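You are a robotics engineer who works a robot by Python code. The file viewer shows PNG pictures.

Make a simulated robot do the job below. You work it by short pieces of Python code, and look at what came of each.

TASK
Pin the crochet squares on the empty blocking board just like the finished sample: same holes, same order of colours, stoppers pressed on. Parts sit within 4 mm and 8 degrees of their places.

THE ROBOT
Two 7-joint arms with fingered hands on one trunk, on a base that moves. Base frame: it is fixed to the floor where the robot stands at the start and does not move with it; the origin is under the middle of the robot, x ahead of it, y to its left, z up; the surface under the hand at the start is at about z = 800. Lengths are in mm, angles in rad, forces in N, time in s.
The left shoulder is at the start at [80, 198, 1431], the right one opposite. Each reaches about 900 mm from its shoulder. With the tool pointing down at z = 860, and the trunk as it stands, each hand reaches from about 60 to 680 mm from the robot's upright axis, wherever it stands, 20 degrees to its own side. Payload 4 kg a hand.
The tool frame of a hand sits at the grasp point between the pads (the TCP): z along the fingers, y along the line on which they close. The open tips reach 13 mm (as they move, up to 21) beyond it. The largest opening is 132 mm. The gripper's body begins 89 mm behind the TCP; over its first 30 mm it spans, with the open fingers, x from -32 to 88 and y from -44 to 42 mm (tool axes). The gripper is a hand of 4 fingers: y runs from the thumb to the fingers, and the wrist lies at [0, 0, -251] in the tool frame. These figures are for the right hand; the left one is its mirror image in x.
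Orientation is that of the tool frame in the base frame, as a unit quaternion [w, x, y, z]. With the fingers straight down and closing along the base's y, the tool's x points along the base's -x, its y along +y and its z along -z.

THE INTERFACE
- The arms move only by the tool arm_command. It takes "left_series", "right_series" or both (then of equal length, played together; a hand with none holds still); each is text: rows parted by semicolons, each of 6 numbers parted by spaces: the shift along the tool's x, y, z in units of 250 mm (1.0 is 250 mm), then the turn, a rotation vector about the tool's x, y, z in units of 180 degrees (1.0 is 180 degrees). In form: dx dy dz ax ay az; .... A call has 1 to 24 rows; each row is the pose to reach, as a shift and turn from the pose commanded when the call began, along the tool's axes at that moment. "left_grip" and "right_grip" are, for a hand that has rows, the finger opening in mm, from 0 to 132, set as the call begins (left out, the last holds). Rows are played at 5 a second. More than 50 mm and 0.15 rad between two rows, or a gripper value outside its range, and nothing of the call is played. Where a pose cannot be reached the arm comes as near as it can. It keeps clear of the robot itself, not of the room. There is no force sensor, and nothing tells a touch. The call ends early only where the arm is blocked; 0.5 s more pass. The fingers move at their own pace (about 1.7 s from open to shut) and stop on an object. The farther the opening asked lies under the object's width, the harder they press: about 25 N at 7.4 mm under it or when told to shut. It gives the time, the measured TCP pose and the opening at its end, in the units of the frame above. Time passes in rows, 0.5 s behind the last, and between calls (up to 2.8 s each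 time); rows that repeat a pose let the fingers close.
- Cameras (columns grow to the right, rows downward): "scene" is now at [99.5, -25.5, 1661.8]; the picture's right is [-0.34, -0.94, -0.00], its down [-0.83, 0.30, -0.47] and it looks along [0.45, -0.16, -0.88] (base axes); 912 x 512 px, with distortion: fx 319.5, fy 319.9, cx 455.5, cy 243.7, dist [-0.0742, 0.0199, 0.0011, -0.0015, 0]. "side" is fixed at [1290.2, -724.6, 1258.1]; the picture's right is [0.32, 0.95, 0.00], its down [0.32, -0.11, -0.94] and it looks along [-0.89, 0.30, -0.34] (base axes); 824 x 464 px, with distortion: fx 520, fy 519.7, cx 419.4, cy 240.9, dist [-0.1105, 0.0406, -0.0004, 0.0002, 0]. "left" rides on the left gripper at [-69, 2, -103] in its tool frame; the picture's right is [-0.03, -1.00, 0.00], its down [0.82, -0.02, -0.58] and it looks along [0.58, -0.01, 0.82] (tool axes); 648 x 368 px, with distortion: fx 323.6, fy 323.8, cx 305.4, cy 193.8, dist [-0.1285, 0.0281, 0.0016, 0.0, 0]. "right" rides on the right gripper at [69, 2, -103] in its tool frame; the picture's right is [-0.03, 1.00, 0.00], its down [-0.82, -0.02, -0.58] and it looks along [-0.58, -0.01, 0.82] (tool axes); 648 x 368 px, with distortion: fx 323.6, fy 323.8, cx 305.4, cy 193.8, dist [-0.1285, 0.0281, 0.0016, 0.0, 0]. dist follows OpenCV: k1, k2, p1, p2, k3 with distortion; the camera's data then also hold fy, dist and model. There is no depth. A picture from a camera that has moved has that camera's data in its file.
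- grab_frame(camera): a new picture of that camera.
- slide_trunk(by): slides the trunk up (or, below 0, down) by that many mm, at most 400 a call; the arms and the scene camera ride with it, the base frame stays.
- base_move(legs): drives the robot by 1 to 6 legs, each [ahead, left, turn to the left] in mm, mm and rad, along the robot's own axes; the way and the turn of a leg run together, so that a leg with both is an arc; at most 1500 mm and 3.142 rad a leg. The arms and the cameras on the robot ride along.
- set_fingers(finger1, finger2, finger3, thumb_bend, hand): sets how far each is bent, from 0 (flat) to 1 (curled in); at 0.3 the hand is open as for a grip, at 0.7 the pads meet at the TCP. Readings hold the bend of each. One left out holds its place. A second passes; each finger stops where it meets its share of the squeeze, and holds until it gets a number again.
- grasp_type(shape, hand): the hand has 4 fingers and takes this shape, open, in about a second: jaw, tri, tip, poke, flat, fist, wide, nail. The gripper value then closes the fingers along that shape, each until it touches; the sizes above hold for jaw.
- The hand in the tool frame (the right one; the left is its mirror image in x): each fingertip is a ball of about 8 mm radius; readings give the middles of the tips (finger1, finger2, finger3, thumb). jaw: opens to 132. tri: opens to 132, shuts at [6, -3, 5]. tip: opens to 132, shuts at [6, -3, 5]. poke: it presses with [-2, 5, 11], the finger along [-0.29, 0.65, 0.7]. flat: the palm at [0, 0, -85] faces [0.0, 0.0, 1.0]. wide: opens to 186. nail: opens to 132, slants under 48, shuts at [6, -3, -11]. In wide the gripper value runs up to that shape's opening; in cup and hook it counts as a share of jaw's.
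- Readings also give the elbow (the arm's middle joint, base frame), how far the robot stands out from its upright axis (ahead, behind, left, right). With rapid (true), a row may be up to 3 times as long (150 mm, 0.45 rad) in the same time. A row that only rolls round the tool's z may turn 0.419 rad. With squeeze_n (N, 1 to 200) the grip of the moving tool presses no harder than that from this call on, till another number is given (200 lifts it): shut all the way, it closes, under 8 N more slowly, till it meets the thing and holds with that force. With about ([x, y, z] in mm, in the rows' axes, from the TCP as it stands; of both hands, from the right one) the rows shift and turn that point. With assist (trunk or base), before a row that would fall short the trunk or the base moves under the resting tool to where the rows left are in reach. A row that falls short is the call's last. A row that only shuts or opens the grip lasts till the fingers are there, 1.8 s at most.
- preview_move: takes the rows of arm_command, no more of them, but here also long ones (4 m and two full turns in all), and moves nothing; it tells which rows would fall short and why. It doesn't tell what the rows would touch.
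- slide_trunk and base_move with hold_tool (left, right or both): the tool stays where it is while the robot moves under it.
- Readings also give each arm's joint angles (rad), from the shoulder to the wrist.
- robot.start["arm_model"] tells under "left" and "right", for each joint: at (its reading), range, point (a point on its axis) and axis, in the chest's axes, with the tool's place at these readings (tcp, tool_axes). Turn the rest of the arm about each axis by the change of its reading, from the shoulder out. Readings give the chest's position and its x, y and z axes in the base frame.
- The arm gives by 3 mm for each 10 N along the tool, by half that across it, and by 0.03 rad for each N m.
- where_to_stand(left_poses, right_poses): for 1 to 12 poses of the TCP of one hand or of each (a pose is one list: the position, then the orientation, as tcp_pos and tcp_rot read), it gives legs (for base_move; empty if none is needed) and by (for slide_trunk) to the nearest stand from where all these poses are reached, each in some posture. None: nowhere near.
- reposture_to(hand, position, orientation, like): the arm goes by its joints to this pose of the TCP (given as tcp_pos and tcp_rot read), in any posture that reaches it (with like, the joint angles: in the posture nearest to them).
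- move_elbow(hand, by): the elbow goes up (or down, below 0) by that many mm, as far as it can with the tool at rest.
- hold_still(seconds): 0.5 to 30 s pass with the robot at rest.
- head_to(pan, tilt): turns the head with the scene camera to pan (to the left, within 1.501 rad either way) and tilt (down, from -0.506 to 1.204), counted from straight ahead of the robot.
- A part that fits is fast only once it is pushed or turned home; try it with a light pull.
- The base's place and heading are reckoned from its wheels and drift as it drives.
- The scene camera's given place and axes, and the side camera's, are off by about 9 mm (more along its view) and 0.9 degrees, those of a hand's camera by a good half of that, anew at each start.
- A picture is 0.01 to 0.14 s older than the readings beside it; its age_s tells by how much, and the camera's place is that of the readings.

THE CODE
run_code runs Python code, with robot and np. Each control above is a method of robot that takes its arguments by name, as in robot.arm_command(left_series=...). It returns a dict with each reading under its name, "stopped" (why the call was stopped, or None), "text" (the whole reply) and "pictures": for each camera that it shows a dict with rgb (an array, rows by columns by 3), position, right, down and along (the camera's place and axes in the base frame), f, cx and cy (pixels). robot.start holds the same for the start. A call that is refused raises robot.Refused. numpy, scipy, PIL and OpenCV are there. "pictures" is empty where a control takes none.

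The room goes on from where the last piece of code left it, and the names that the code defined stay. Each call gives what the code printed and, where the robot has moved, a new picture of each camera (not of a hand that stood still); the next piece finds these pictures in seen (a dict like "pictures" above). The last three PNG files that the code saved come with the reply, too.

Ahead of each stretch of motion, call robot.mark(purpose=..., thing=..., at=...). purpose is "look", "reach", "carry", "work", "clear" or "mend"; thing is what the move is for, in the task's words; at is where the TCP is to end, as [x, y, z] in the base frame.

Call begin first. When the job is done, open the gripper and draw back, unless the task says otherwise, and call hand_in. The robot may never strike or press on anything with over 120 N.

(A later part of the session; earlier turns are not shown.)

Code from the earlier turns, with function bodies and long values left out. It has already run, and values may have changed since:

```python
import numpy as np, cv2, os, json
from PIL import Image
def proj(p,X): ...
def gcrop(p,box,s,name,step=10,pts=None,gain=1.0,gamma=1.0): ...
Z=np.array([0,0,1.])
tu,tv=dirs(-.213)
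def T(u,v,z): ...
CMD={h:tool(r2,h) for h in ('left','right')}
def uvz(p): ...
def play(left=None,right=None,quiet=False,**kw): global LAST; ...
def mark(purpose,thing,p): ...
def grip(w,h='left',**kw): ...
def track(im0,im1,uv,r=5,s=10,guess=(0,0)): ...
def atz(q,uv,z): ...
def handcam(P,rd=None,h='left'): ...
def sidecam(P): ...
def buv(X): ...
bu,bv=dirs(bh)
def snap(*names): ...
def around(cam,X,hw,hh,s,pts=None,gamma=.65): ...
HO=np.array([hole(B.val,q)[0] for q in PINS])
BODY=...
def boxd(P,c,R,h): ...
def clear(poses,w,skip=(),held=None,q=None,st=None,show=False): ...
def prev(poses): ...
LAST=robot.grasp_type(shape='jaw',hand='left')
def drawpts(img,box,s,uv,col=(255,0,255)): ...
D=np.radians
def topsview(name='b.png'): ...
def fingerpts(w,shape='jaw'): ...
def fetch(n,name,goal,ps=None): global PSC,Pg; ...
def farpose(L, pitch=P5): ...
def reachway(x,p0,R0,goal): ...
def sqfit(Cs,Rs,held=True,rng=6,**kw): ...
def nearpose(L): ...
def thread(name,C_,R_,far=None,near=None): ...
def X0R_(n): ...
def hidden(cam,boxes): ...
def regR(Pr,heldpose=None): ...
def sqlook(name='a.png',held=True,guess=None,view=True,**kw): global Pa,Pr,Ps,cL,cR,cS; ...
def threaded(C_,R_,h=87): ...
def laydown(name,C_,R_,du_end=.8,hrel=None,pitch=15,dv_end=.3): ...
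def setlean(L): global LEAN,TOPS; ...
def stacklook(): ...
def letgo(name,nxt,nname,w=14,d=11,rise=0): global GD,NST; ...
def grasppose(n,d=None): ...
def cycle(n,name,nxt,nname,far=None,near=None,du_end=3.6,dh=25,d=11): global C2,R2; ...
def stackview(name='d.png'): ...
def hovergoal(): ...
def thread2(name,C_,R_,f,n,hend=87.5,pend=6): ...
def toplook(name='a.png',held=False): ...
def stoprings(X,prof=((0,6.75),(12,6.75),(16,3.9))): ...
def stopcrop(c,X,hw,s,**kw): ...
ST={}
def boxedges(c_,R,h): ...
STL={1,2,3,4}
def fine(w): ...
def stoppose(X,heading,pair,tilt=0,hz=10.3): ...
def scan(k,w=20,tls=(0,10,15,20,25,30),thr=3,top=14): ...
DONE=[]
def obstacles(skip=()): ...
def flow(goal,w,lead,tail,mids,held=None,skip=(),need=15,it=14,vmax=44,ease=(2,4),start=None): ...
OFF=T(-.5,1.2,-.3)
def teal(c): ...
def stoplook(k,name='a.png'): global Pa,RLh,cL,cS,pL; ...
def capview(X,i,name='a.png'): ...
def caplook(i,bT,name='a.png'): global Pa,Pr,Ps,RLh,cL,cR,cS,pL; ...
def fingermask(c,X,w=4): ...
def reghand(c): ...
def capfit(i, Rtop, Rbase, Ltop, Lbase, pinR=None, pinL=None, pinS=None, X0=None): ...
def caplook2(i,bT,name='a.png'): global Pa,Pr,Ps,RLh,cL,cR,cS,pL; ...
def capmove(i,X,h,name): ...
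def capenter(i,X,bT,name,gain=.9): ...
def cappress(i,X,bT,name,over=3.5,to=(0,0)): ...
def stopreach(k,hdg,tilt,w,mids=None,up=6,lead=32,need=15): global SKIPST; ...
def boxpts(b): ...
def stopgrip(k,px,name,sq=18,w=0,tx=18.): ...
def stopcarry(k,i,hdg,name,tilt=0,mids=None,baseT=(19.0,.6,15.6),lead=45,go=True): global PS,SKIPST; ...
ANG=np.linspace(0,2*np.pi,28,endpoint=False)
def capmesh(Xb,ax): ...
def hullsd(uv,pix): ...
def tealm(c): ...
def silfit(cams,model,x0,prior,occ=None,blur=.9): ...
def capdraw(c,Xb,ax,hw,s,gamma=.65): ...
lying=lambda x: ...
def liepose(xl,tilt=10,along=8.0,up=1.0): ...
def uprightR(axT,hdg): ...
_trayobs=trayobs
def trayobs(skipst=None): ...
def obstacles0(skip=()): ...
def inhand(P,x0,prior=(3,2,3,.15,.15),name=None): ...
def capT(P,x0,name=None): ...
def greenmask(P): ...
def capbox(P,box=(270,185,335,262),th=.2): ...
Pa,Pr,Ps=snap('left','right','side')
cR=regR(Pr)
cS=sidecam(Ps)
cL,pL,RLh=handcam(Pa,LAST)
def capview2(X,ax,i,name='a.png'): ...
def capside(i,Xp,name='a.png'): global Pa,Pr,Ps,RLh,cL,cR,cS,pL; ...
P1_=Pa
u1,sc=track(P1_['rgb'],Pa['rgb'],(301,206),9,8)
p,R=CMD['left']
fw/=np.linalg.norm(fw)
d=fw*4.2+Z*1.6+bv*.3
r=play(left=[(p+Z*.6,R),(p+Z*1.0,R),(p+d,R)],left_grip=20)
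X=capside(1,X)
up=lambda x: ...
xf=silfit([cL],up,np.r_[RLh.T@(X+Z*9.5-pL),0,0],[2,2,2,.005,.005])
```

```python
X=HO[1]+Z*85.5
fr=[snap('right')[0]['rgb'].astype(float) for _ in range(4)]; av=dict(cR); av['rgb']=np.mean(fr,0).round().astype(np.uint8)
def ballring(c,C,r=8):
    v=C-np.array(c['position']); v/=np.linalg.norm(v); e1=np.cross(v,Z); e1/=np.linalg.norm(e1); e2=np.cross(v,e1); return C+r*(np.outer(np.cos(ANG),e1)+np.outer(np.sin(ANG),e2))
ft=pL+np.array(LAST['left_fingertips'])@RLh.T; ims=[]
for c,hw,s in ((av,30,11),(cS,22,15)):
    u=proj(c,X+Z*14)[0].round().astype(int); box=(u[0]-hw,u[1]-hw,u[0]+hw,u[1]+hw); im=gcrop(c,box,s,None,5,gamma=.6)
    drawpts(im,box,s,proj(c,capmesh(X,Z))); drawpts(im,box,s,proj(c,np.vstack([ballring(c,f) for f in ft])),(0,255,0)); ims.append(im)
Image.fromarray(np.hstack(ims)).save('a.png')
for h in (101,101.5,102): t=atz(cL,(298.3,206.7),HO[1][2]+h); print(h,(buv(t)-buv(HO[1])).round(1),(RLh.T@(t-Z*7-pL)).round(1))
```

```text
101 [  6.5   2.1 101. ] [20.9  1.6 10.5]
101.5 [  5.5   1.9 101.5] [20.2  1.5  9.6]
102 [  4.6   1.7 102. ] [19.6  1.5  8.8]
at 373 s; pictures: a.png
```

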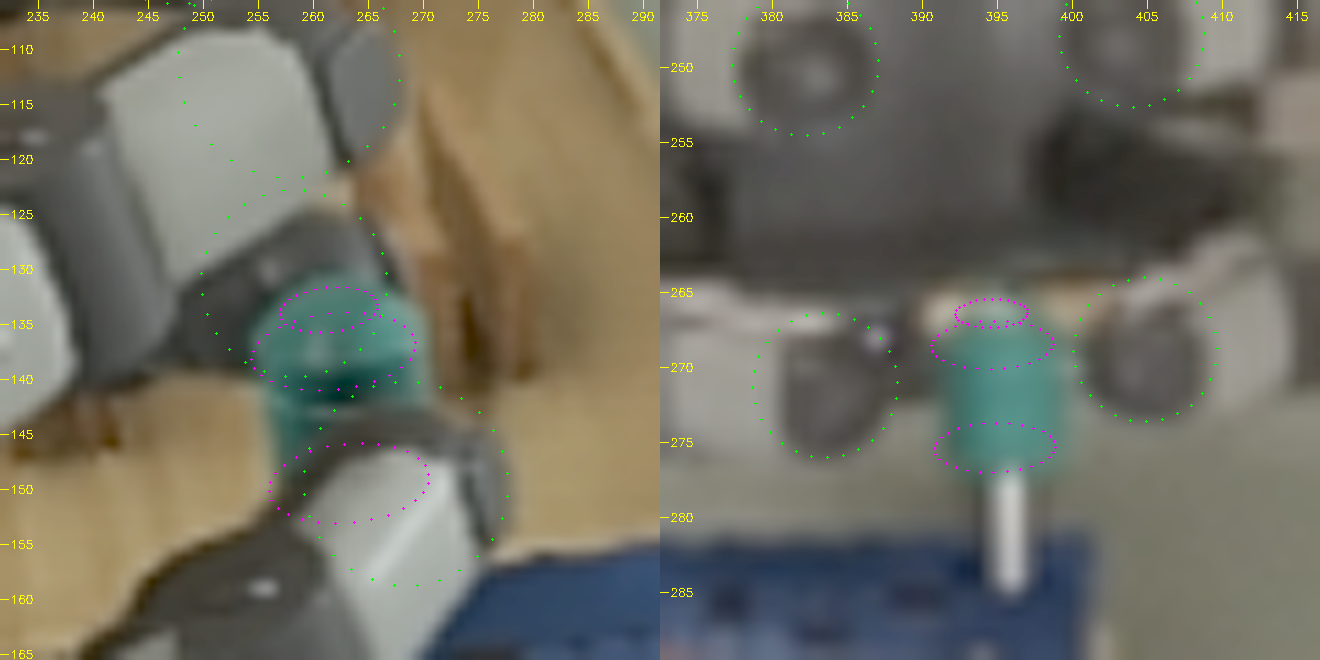

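```python
mid=(ft[1]+ft[2])/2+bu*.4-Z*1.3; print('pinch middle',(buv(mid)-buv(HO[1])).round(1))
Xo=HO[1]+bu*.3+bv*1.3; print('offset along fingers',((Xo-mid)@fw).round(2),'across',((Xo-mid)@RLh[:,1]).round(2))
# size check in the hand camera: predicted width for the stopper at the pinch line
for dz in (-2,0,2,4):
    Xq=pL+RLh@[18,1.5,5]+fw*dz; 
    for hh in (7.,8.,9.,10.):
        M=proj(cL,capmesh(Xq-Z*hh,Z)); print(dz,hh,M[:,0].min().round(1),M[:,0].max().round(1),M[:,1].min().round(1),M[:,1].max().round(1),end=' | ')
    print()
```

```text
pinch middle [ 1.3 -0.8 94.4]
offset along fingers -0.61 across 0.72
-2 7.0 281.6 314.3 202.1 249.3 | -2 8.0 281.7 314.3 204.2 251.3 | -2 9.0 281.7 314.2 206.4 253.3 | -2 10.0 281.8 314.2 208.5 255.3 | 
0 7.0 282.0 314.2 200.0 246.5 | 0 8.0 282.0 314.2 202.1 248.5 | 0 9.0 282.1 314.2 204.2 250.5 | 0 10.0 282.1 314.1 206.3 252.5 | 
2 7.0 282.3 314.2 198.0 243.8 | 2 8.0 282.4 314.1 200.0 245.8 | 2 9.0 282.4 314.1 202.1 247.8 | 2 10.0 282.5 314.0 204.2 249.7 | 
4 7.0 282.7 314.1 196.0 241.2 | 4 8.0 282.7 314.1 198.0 243.2 | 4 9.0 282.8 314.0 200.1 245.1 | 4 10.0 282.8 314.0 202.1 247.1 |
at 373 s; pictures: none, as the robot has not moved
```

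```python
P1_=Pa
r=grip(0,squeeze_n=18); print(r['left_fingertips'])
Pa,Pr,Ps=snap('left','right','side'); cR=regR(Pr); cS=sidecam(Ps); cL,pL,RLh=handcam(Pa,LAST)
u1,sc=track(P1_['rgb'],Pa['rgb'],(298,208),8,10); print('moved in hand',(u1-(298,208)).round(2),round(sc,2))
capview2(HO[1]+Z*85.5,Z,1)
```

```text
t=373.9 left uvz [ 618.3 -378.9  932.8] err [ 1.1  2.1 -0.1] [ 1. -3. -1.] w 1.0 q [-0.84, 0.087, -0.099, 1.262, 0.808, 1.201, 0.161] chest 1355.6
[[-18.2, 5.6, 4.1], [18.4, 11.1, 4.3], [18.6, -13.8, 4.5], [-18.8, -3.8, 3.9]]
reg n 10 rms 0.12 d [1.3 0.2 0.2] [-0.4 -1.4  0.9]
moved in hand [ 8.47 -0.19] 0.89
at 374 s; pictures: scene, left, side, a.png
```

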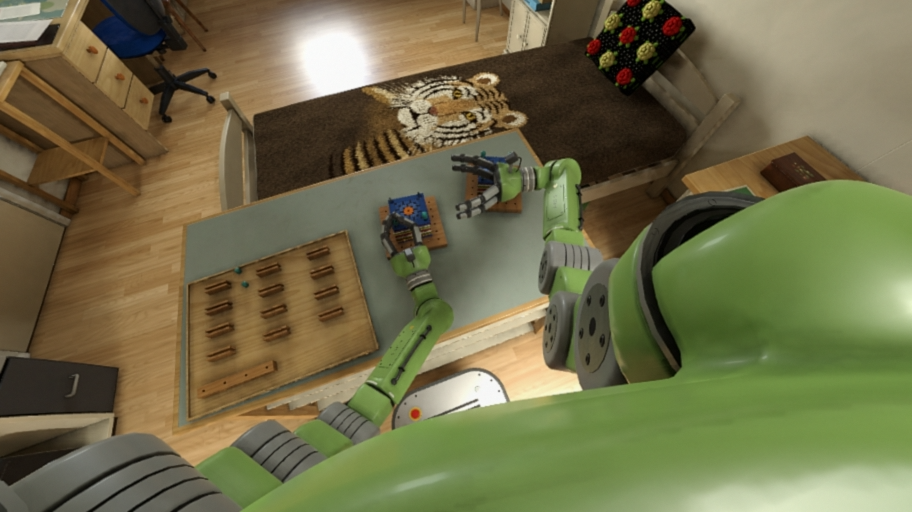

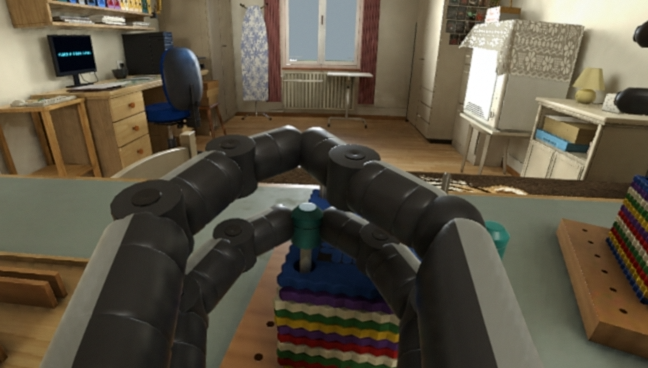

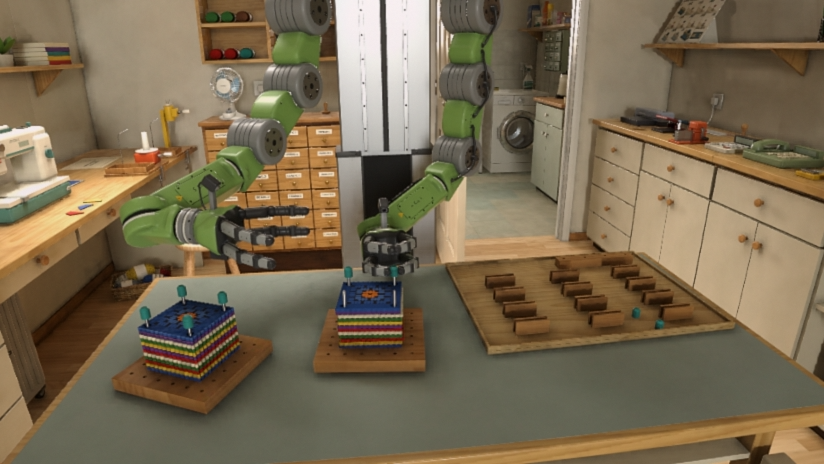

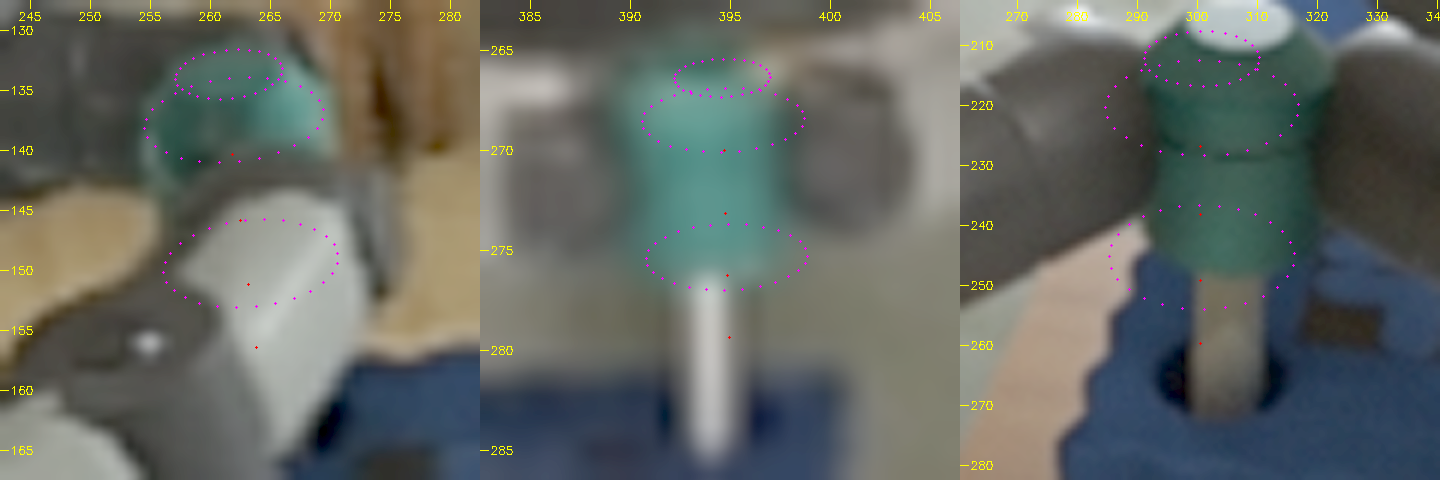

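```python
p,R=CMD['left']; d=bv*1.7; P1_=Pa
mark('work','stopper on near left pin',p+d-Z*3.3); r=play(left=[(p+d,R),(p+d-Z*1.8,R),(p+d-Z*3.3,R)]); print(r['left_fingertips'])
Pa,Pr,Ps=snap('left','right','side'); cR=regR(Pr); cS=sidecam(Ps); cL,pL,RLh=handcam(Pa,LAST)
u1,sc=track(P1_['rgb'],Pa['rgb'],(307,208),8,10); print('moved in hand',(u1-(307,208)).round(2),round(sc,2))
capview2(HO[1]+Z*85.5,Z,1)
```

```text
t=374.9 left uvz [ 616.9 -378.9  931.7] err [-0.4  0.3  2.1] [-1. -6.  0.] w 0.9 q [-0.836, 0.091, -0.103, 1.255, 0.798, 1.203, 0.173] chest 1355.7
[[-18.2, 5.6, 4.1], [17.7, 8.7, 5.1], [18.4, -12.7, 5.3], [-18.8, -3.8, 3.9]]
reg n 9 rms 0.08 d [1.4 0.2 0.3] [-0.2 -1.1  0.9]
moved in hand [ 0.17 -0.83] 0.98
at 375 s; pictures: scene, side, a.png
```

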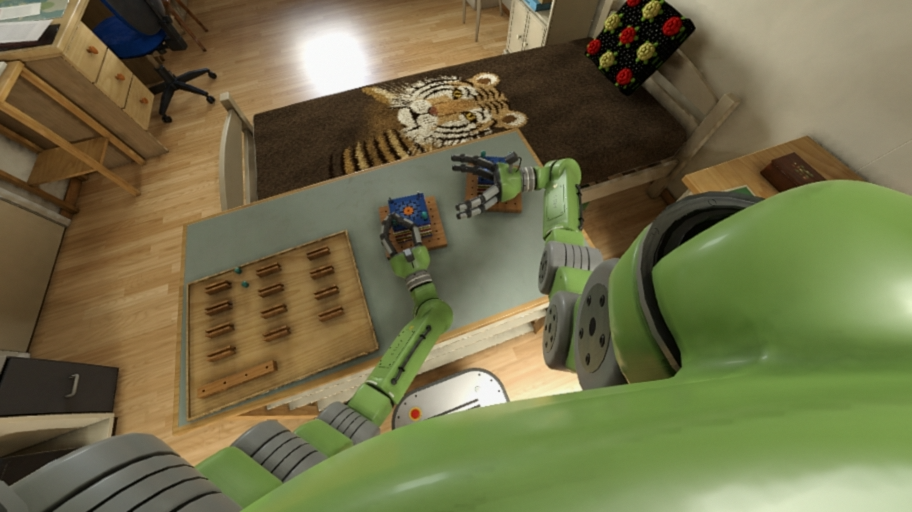

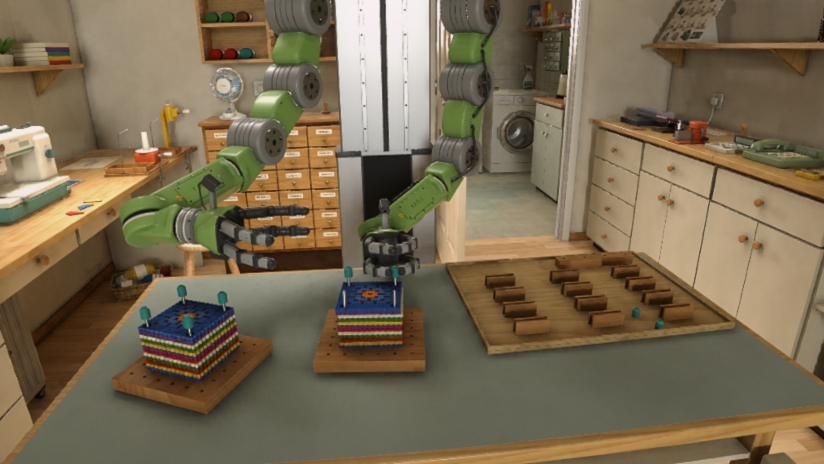

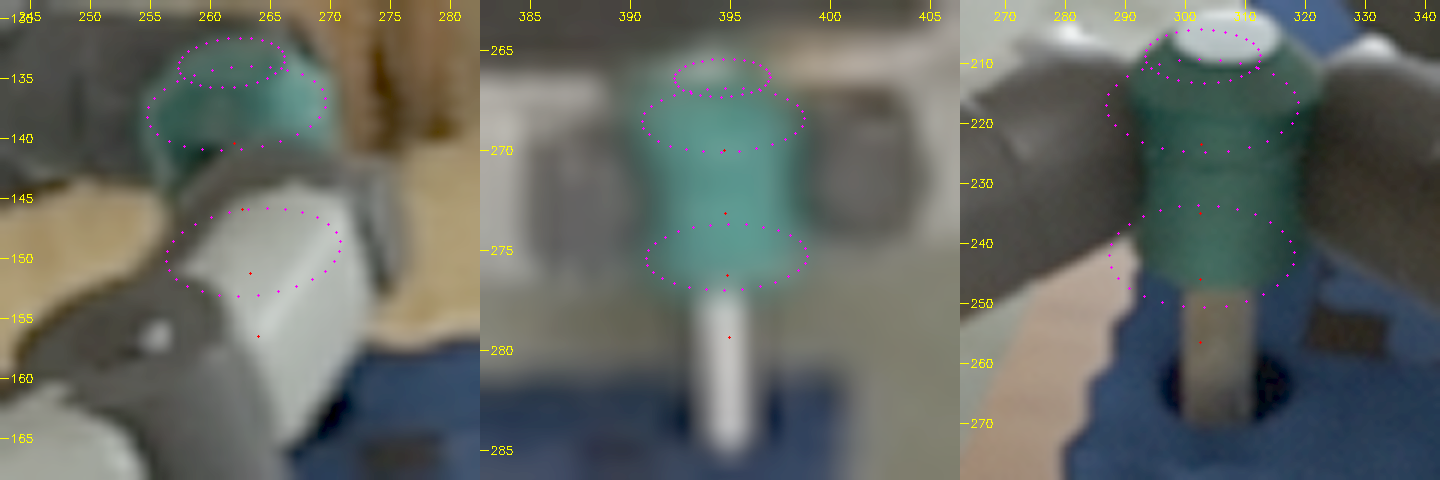

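```python
p,R=CMD['left']; P1_=Pa
mark('work','stopper on near left pin',p-Z*1.1); r=play(left=[(p-Z*1.1,R)]); print(r['left_fingertips'])
Pa,=snap('left'); u1,sc=track(P1_['rgb'],Pa['rgb'],(307,208),8,10); print('moved in hand',(u1-(307,208)).round(2),round(sc,2))
mark('clear','stopper on near left pin',p+Z*2); r=play(left=[(p+Z*2,R),(p+Z*2,R)],left_grip=21); print(r['left_fingertips'])
DONE.append(1) if isinstance(DONE,list) else DONE.add(1)
Pa,Pr,Ps=snap('left','right','side'); cR=regR(Pr); cS=sidecam(Ps); cL,pL,RLh=handcam(Pa,LAST); capview2(HO[1]+Z*85.2,Z,1)
```

```text
t=375.2 left uvz [ 616.9 -378.7  931.5] err [-0.5  0.5  3. ] [-1. -6.  0.] w 0.9 q [-0.834, 0.093, -0.103, 1.253, 0.796, 1.204, 0.176] chest 1356.6
[[-18.2, 5.6, 4.1], [17.7, 8.7, 5.1], [18.4, -12.7, 5.3], [-18.8, -3.8, 3.9]]
moved in hand [ 0.04 -0.1 ] 1.0
t=376.1 left uvz [ 616.7 -376.7  930.4] err [-0.7  2.6 -1.2] [ 2. -3.  1.] w 20.9 q [-0.836, 0.087, -0.101, 1.257, 0.801, 1.201, 0.171] chest 1356.2
[[-18.5, 16.3, 5.5], [17.9, 19.2, 4.9], [17.8, -18.7, 5.1], [-17.9, -18.2, 5.4]]
reg n 10 rms 0.1325 d [1.4 0.2 0.2] [-0.3 -1.4  0.9]
at 376 s; pictures: scene, left, side, a.png
```

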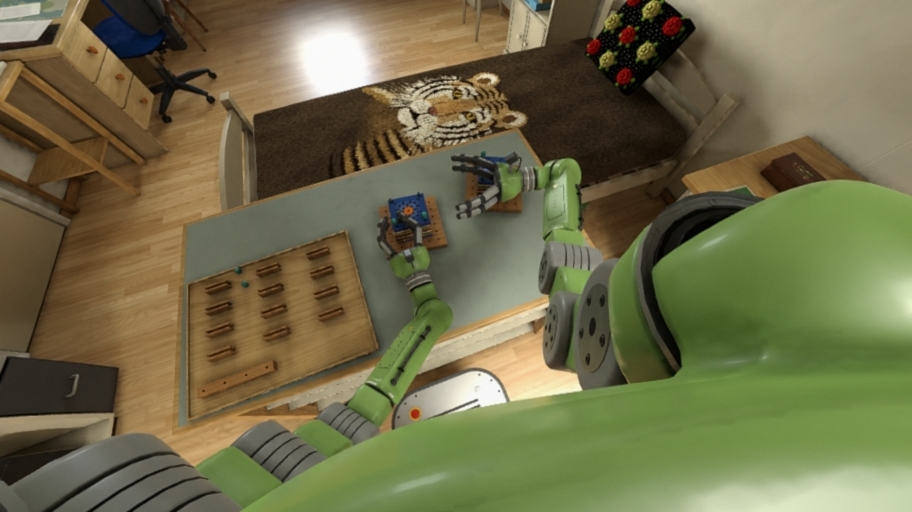

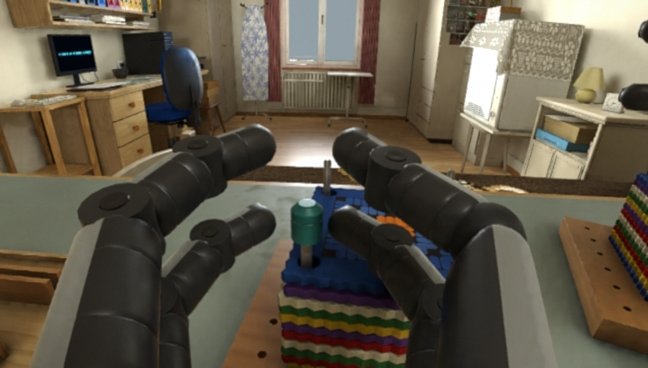

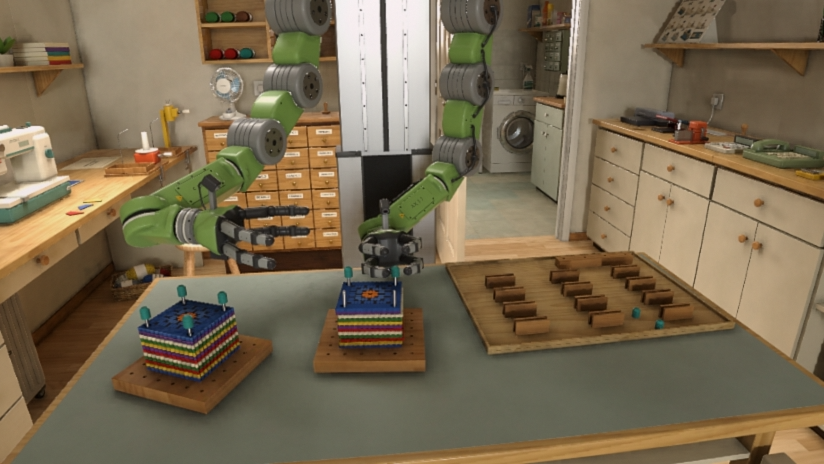

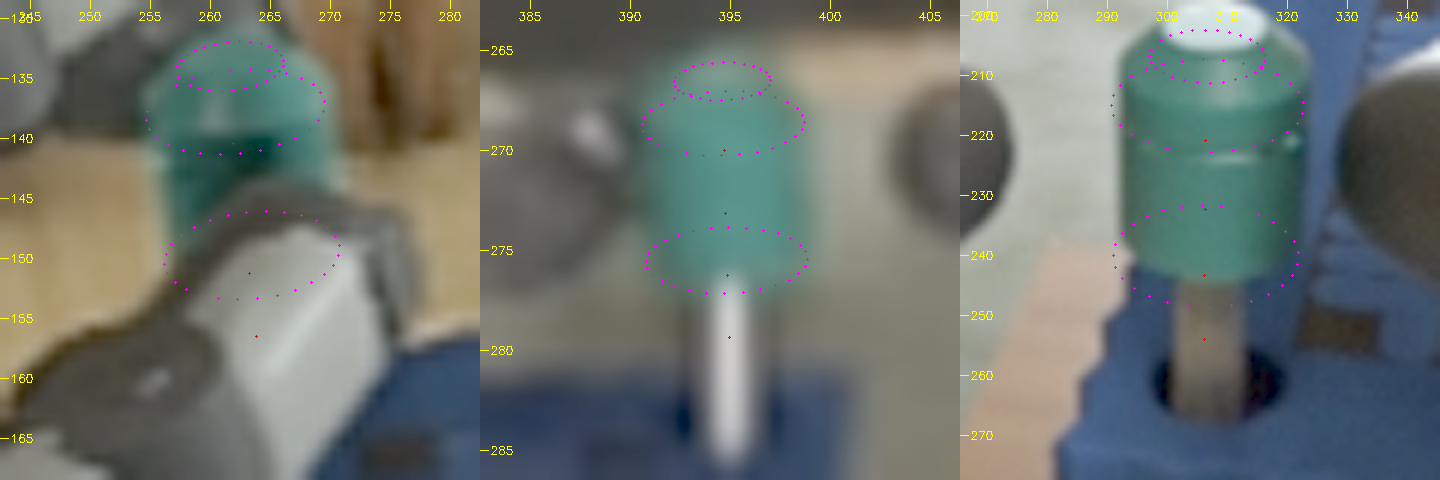

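```python
L=LEAN.copy(); L[1]=(.2,0.); setlean(L); ST.pop(2,None); print(STL,DONE)
def trayobs(skipst=None):
    ob=_trayobs(skipst); c,Rb,h=ob['farrim']; ob['farrim']=(c+Rb[:,1]*45,Rb,np.array([2.7,355,8.]))
    for k in ob:
        if k.startswith('hold'): ob[k]=(ob[k][0],ob[k][1],np.array([8.5,32,9.5]))
    return ob
for k,hs,tl in ((4,(170,176,181.5,187,193),(10,)),(3,(145,215,225,235,245,305,315,320,325,330,335),(0,10))):
    SKIPST=k
    if k==3: STL.discard(4)
    ob=obstacles(); ob.pop('table')
    for tilt in tl:
        for hdg in hs:
            g=stoppose(ST[k],D(hdg)-.213,1,D(tilt),hz=10.3); out=[]
            for w in (20,0):
                S=np.vstack([fingerpts(w),BODY]); P=S[:,:3]@g[1].T+g[0]; out.append(sorted([(round(float((boxd(P,*b)-S[:,3]).min()),1),n) for n,b in ob.items()])[:2])
            print(k,tilt,hdg,out)
STL.add(4)
```

```text
{3, 4} [0, 1]
4 10 170 [[(-0.5, 't_farrim'), (17.0, 't_hold13')], [(1.5, 't_farrim'), (16.7, 't_hold23')]]
4 10 176 [[(1.3, 't_farrim'), (15.2, 't_hold23')], [(2.3, 't_farrim'), (14.3, 't_hold23')]]
4 10 181.5 [[(3.0, 't_farrim'), (12.2, 't_hold23')], [(3.0, 't_farrim'), (12.1, 't_hold23')]]
4 10 187 [[(1.3, 't_farrim'), (9.2, 't_hold23')], [(2.3, 't_farrim'), (9.9, 't_hold23')]]
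4 10 193 [[(-0.5, 't_farrim'), (6.1, 't_hold23')], [(1.4, 't_farrim'), (7.6, 't_hold23')]]
3 0 145 [[(-11.8, 't_hold13'), (5.0, 't_hold23')], [(-7.2, 't_hold13'), (11.5, 't_hold23')]]
3 0 215 [[(-7.9, 't_hold23'), (1.7, 't_hold13')], [(-4.0, 't_hold23'), (8.1, 't_hold13')]]
3 0 225 [[(-10.3, 't_hold23'), (4.7, 't_hold13')], [(-6.7, 't_hold23'), (10.5, 't_hold13')]]
3 0 235 [[(-6.9, 't_hold23'), (8.6, 't_hold13')], [(-6.2, 't_hold23'), (13.4, 't_hold13')]]
3 0 245 [[(0.1, 't_hold23'), (12.9, 't_farrim')], [(-4.7, 't_hold23'), (16.9, 't_hold13')]]
3 0 305 [[(-3.1, 't_hold23'), (11.3, 't_hold22')], [(0.8, 't_hold23'), (9.1, 't_hold22')]]
3 0 315 [[(1.9, 't_hold23'), (10.9, 't_hold12')], [(7.4, 't_hold23'), (11.3, 't_hold22')]]
3 0 320 [[(5.5, 't_hold23'), (11.2, 't_hold12')], [(9.8, 't_hold22'), (10.9, 't_hold23')]]
3 0 325 [[(5.0, 't_hold23'), (10.7, 't_hold22')], [(9.0, 't_hold22'), (11.5, 't_hold23')]]
3 0 330 [[(3.6, 't_hold23'), (8.2, 't_hold22')], [(7.9, 't_hold22'), (10.4, 't_hold23')]]
3 0 335 [[(2.5, 't_hold23'), (6.4, 't_hold22')], [(6.4, 't_hold22'), (9.5, 't_hold23')]]
3 10 145 [[(-7.5, 't_hold13'), (3.5, 't_hold23')], [(-2.6, 't_hold13'), (10.0, 't_hold23')]]
3 10 215 [[(-5.6, 't_hold23'), (0.4, 't_hold13')], [(0.7, 't_hold23'), (6.6, 't_hold13')]]
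3 10 225 [[(-6.4, 't_hold23'), (2.9, 't_hold13')], [(-1.9, 't_hold23'), (8.7, 't_hold13')]]
3 10 235 [[(-6.6, 't_hold23'), (6.4, 't_hold13')], [(-4.0, 't_hold23'), (11.4, 't_hold13')]]
3 10 245 [[(0.3, 't_hold23'), (10.9, 't_hold13')], [(-4.3, 't_hold23'), (14.5, 't_hold13')]]
3 10 305 [[(0.2, 't_hold23'), (11.1, 't_hold12')], [(4.2, 't_hold23'), (9.6, 't_hold22')]]
3 10 315 [[(5.0, 't_hold23'), (11.0, 't_hold12')], [(8.7, 't_hold23'), (11.8, 't_hold22')]]
3 10 320 [[(7.3, 't_hold23'), (11.8, 't_hold12')], [(10.3, 't_hold22'), (11.4, 't_hold23')]]
3 10 325 [[(6.4, 't_hold23'), (11.2, 't_hold22')], [(9.5, 't_hold22'), (13.0, 't_hold23')]]
3 10 330 [[(4.8, 't_hold23'), (8.7, 't_hold22')], [(9.4, 't_hold22'), (11.7, 't_hold23')]]
3 10 335 [[(3.4, 't_hold23'), (7.0, 't_hold22')], [(8.9, 't_hold22'), (10.5, 't_hold23')]]
at 376 s; pictures: none, as the robot has not moved
```

```python
SKIPST=4; p,R=CMD['left']; fw=R[:,2]*[1,1,0]; fw/=np.linalg.norm(fw)
pg,Rg=stoppose(ST[4],D(181.5)-.213,1,D(10),hz=10.3); goal=(pg+Z*12-OFF,Rg)
st0=(p-fw*14+Z*9-bv*1.2,R)
ps=flow(goal,20,-fw*14+Z*26+tv*3,Z*45,[(T(615,-280,975),.25),(T(680,-60,915),.85)],ease=(2,4),vmax=42,need=18,start=st0)
PS=[(p-fw*5+Z*3-bv*1.2,R),st0]+ps; o=clear(PS,20,show=True); print(prev(PS))
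```

```text
cost 15.2
0 [ 612. -381.  935.] cap1 -3.3 e 0.0 dq 0.03 [-0.85  0.08 -0.1   1.26  0.82  1.21  0.14]
1 [ 603. -381.  941.] cap1 -0.9 e 0.0 dq 0.04 [-0.88  0.05 -0.09  1.31  0.84  1.22  0.1 ]
2 [ 596. -374.  958.] cap1 12.9 e 0.0 dq 0.13 [-0.88 -0.03 -0.04  1.44  0.94  1.18 -0.  ]
3 [ 602. -345.  968.] cap1 20.6 e 0.0 dq 0.31 [-0.81 -0.16  0.03  1.64  1.25  1.02 -0.22]
4 [ 613. -312.  966.] cap1 27.4 e 0.0 dq 0.33 [-0.69 -0.24  0.1   1.76  1.58  0.89 -0.46]
5 [ 625. -273.  960.] cap1 53.1 e 0.0 dq 0.39 [-0.53 -0.31  0.18  1.82  1.97  0.82 -0.8 ]
6 [ 637. -233.  953.] cap1 82.8 e 0.0 dq 0.39 [-0.36 -0.34  0.27  1.84  2.34  0.86 -1.19]
7 [ 649. -194.  945.] t_hold03 95.4 e 0.0 dq 0.35 [-0.19 -0.32  0.34  1.81  2.6   0.99 -1.54]
8 [ 661. -154.  937.] t_hold03 86.4 e 0.0 dq 0.27 [-0.04 -0.26  0.4   1.75  2.73  1.18 -1.8 ]
9 [ 672. -115.  929.] t_hold03 79.1 e 0.0 dq 0.2 [ 0.08 -0.17  0.44  1.65  2.77  1.37 -2.01]
10 [682. -75. 920.] t_hold13 73.8 e 0.0 dq 0.17 [ 0.18 -0.05  0.46  1.51  2.77  1.54 -2.17]
11 [692. -35. 911.] t_hold13 64.7 e 0.0 dq 0.17 [ 0.26  0.09  0.46  1.35  2.74  1.68 -2.3 ]
12 [700.   5. 901.] t_hold13 57.3 e 0.0 dq 0.2 [ 0.32  0.26  0.43  1.15  2.7   1.77 -2.4 ]
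13 [706.  43. 886.] t_hold13 46.9 e 0.0 dq 0.23 [ 0.37  0.45  0.35  0.92  2.68  1.78 -2.47]
14 [710.  67. 866.] t_hold23 34.1 e 0.0 dq 0.19 [ 0.4   0.62  0.24  0.74  2.7   1.7  -2.47]
15 [711.  75. 847.] t_farrim 17.9 e 0.1 dq 0.11 [ 0.41  0.72  0.15  0.63  2.73  1.6  -2.44]
16 [711.  76. 836.] t_farrim 8.9 e 0.0 dq 0.05 [ 0.41  0.76  0.11  0.59  2.75  1.55 -2.42]
rows 17 ik 0.1 dq 0.39 [((np.float64(-3.3), 0), 'cap1'), ((np.float64(2.4), 0), 'pin14'), ((np.float64(8.9), 16), 't_farrim'), ((np.float64(12.7), 0), 'stack')]
True
at 376 s; pictures: scene, side
```

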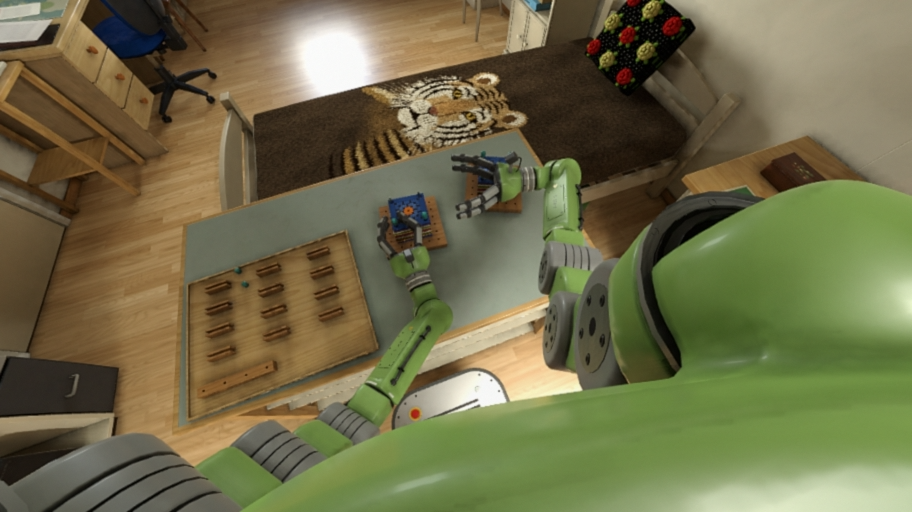

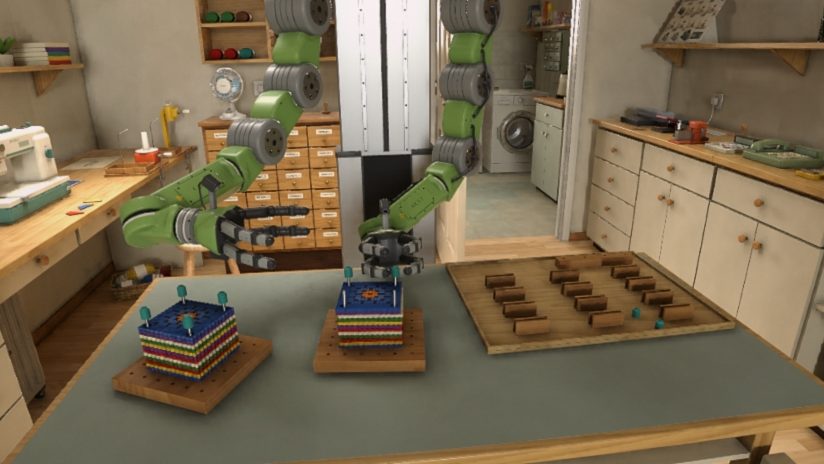

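```python
mark('reach','stopper',PS[-1][0]); r=play(left=PS); print(r['left_fingertips']); stoplook(4)
Pr,=snap('right'); cR=regR(Pr)
Image.fromarray(np.hstack([capdraw(cR,HO[0]+Z*85.2,Z,20,12),capdraw(cR,HO[1]+Z*85.2,Z,20,12),capdraw(cS,HO[0]+Z*85.2,Z,12,20),capdraw(cS,HO[1]+Z*85.2,Z,12,20)])).save('b.png')
```

```text
t=381.0 left uvz [710.6  76.5 836.5] err [-0.6  1.   0. ] [ 0. -0. -0.] w 21.9 q [0.414, 0.719, 0.148, 0.625, 2.742, 1.585, -2.443] chest 1353.8
[[-17.7, 18.3, 5.0], [17.9, 19.2, 4.9], [17.8, -18.7, 5.1], [-17.9, -18.2, 5.4]]
stopper in tool [22.   0.  27.5] top face at [[302.  216.2]]
reg n 8 rms 0.1075 d [-0.1  0.4 -0.3] [0.7 0.2 1.2]
at 381 s; pictures: scene, left, side, a.png, b.png
```

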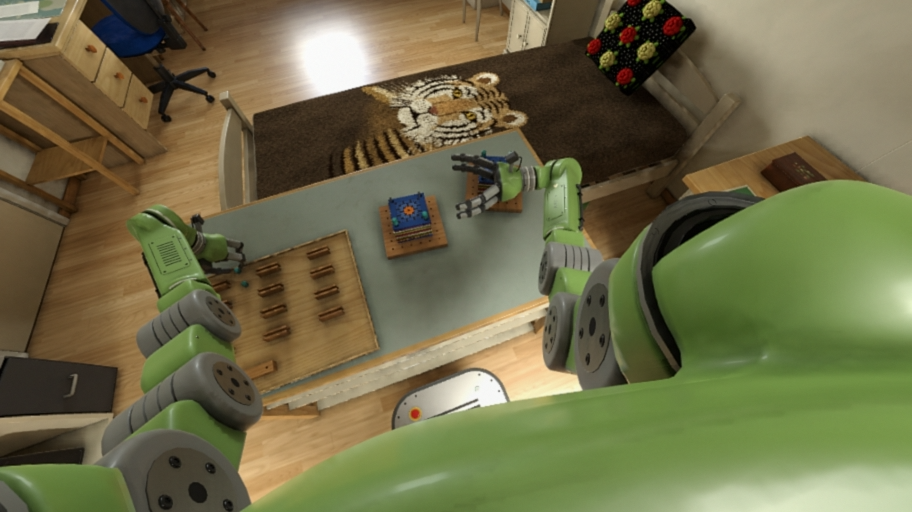

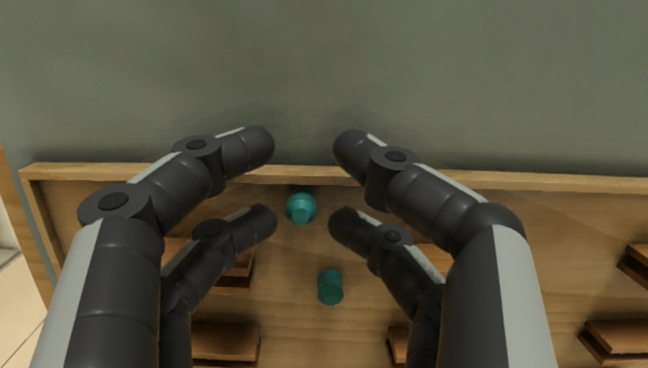

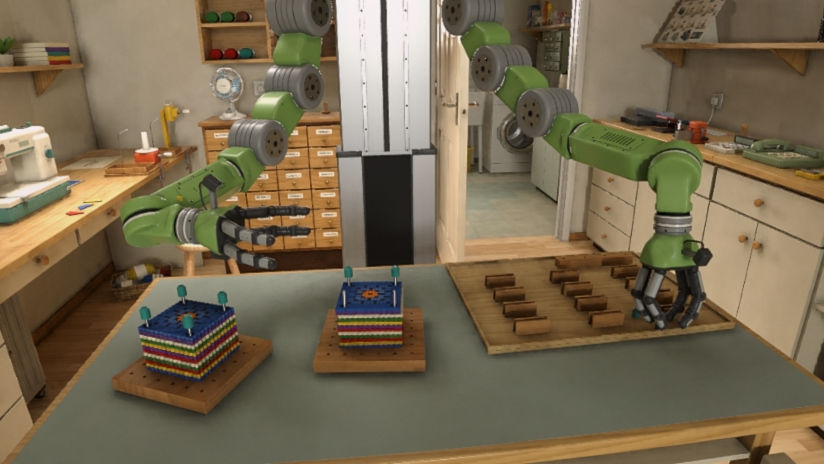

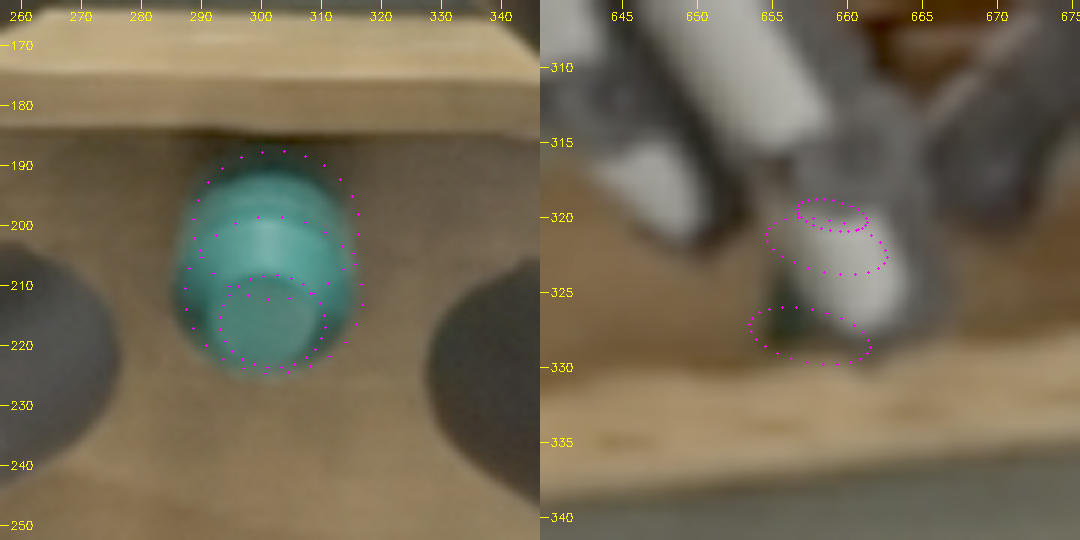

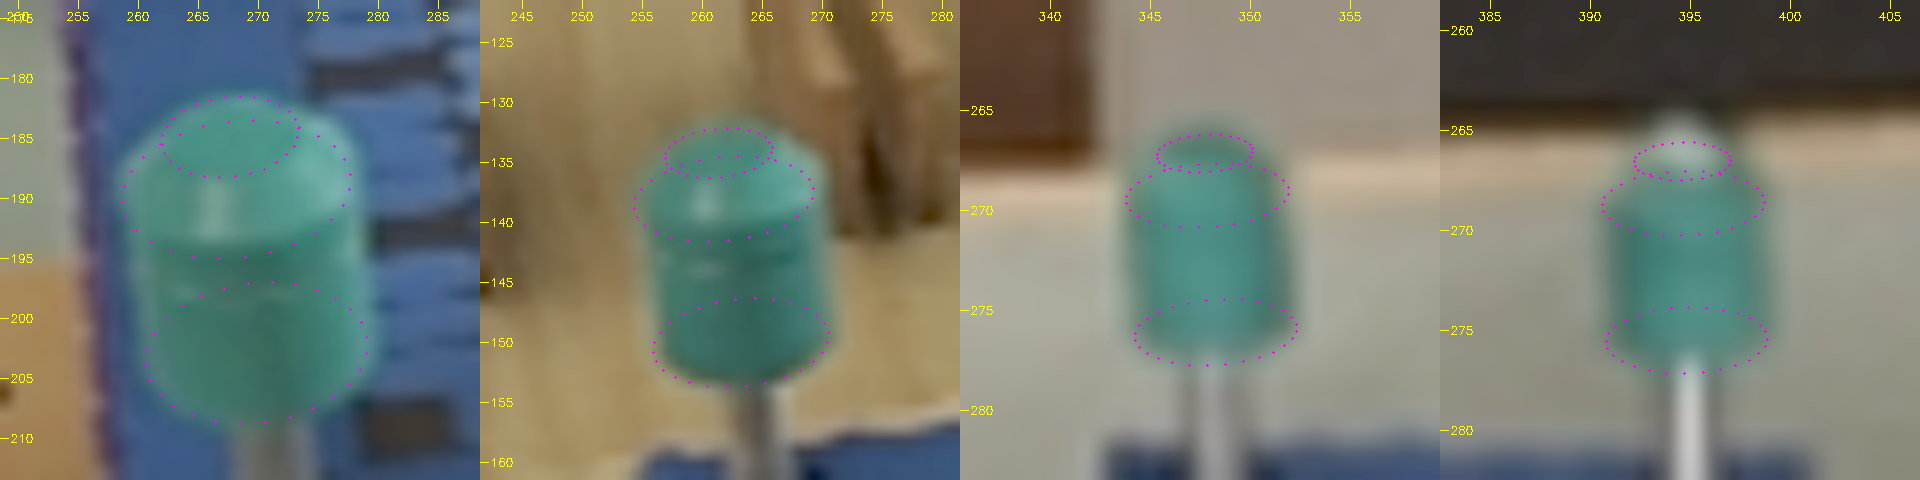

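```python
def stopmeas(k,px):
    X=atz(cL,px,ST[k][2]+16.3)-Z*16.3; ft=np.array(LAST['left_fingertips']); mid=pL+RLh@[17.9,(ft[1,1]+ft[2,1])/2*.5,5.]
    print('stopper',uvz(X).round(1),'from pinch middle: x,y,height',((X-mid)@(RLh[:,0]*[1,1,0])/np.linalg.norm(RLh[:2,0])).round(2),((X-mid)@RLh[:,1]).round(2),(mid-X)[2].round(2)); return X,mid
Xs,mid=stopmeas(4,(300.5,216.3))
rim=[atz(cL,px,805.8) for px in ((270,183.8),(335,185.0))]; e=rim[1]-rim[0]; e/=np.linalg.norm(e); n_=np.cross(Z,e); print('rim to stopper axis',abs((Xs-rim[0])@n_).round(2),'rim angle to pinch',np.degrees(np.arcsin(e@RLh[:,0]/np.linalg.norm(RLh[:2,0]))).round(1))
for z in (812,813,814,815,816): print(z,((atz(cL,(302,175.5),z)-rim[0])@n_).round(2),end='; ')
p,R=CMD['left']; d=Xs+Z*(10.6+4.5)-mid; print(uvz(d).round(1))
mark('reach','stopper',p+d-Z*4.5); r=play(left=[(p+d*[1,1,.55],R),(p+d,R)]); stoplook(4)
```

```text
stopper [694.   76.9 805.8] from pinch middle: x,y,height 0.07 0.52 22.85
rim to stopper axis 8.34 rim angle to pinch -0.4
812 7.05; 813 7.46; 814 7.86; 815 8.26; 816 8.66; [-0.1  0.5 -7.8]
t=381.7 left uvz [711.7  77.7 829.8] err [0.5 1.6 1.1] [ 0. -0. -0.] w 21.9 q [0.414, 0.745, 0.115, 0.597, 2.759, 1.541, -2.429] chest 1353.8
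stopper in tool [22.  -1.  20.4] top face at [[304.  226.7]]
at 382 s; pictures: scene, left, side, a.png
```

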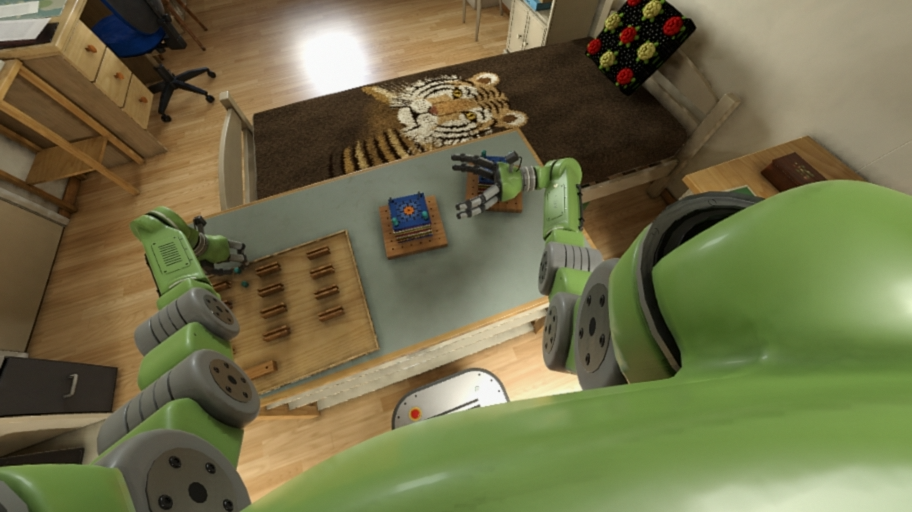

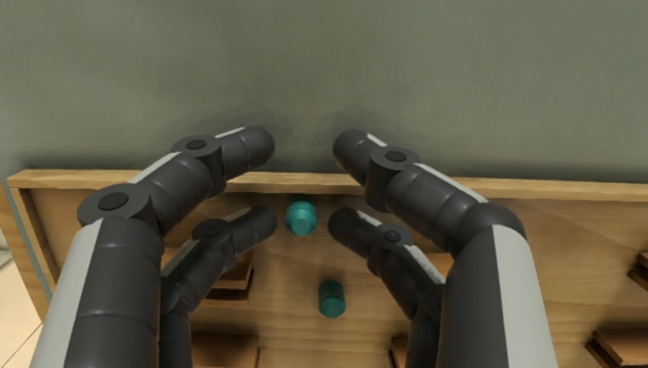

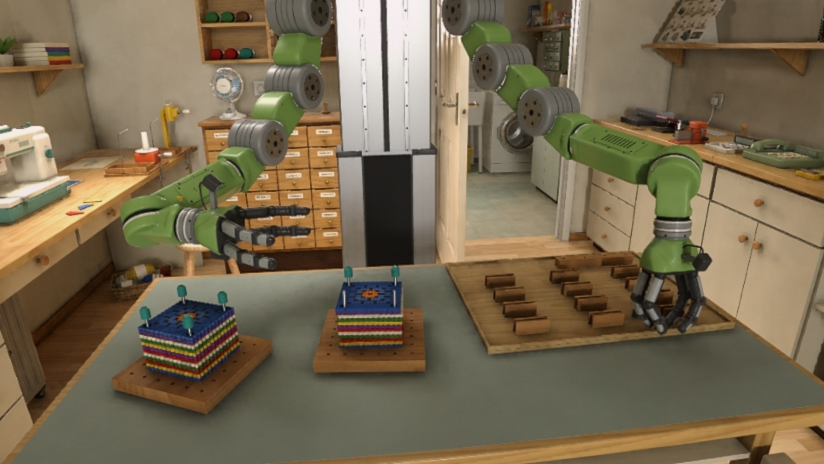

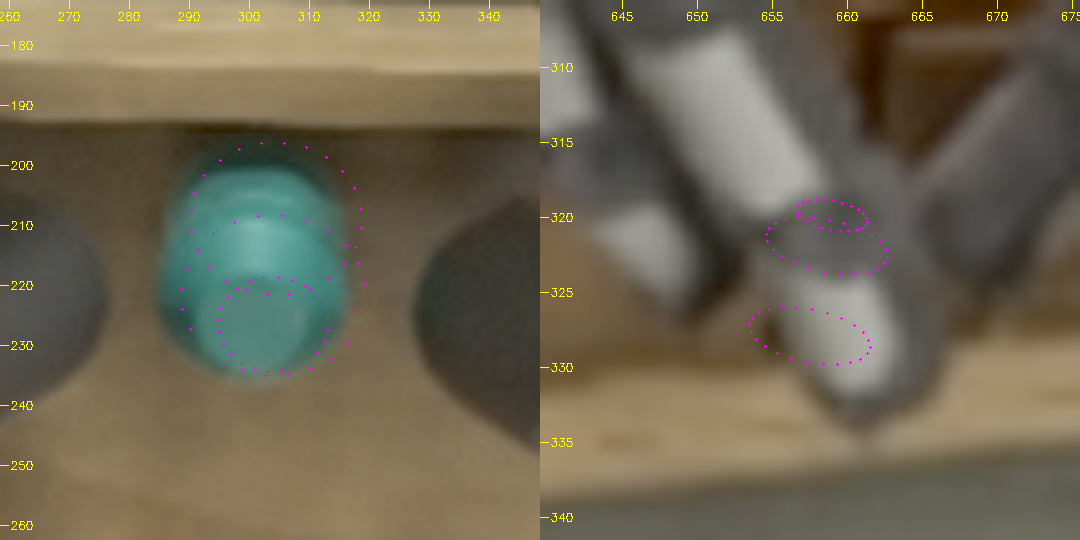

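```python
Xs,mid=stopmeas(4,(300.8,227.3)); xh=RLh[:,0]*[1,1,0]; xh/=np.linalg.norm(xh)
p,R=CMD['left']; d=Xs+Z*10.5+xh*.3-mid; print(uvz(d).round(1))
mark('reach','stopper',p+d); r=play(left=[(p+d*[1,1,.55],R),(p+d,R)]); print(r['left_fingertips']); stoplook(4,'b.png'); Pop=Pa
up=lambda x:(np.r_[x[:2],805.8],Z)
u1,sc=None,None
g=greenmask(Pa); print(capbox(Pa,th=.22))
```

```text
stopper [693.7  77.6 805.8] from pinch middle: x,y,height 1.53 0.21 15.86
[-1.8  0.2 -5.4]
t=382.5 left uvz [709.6  76.3 824.3] err [0.3 0.1 0.9] [ 0. -0. -0.] w 21.9 q [0.415, 0.749, 0.105, 0.592, 2.766, 1.524, -2.424] chest 1353.9
[[-17.7, 18.3, 5.0], [17.7, 17.7, 5.7], [17.8, -18.7, 5.1], [-17.9, -18.2, 5.4]]
stopper in tool [18.2 -0.1 15.5] top face at [[301.6 227.4]]
[285.5 317.8 199.5 236.8 974.3]
at 383 s; pictures: scene, left, side, b.png
```

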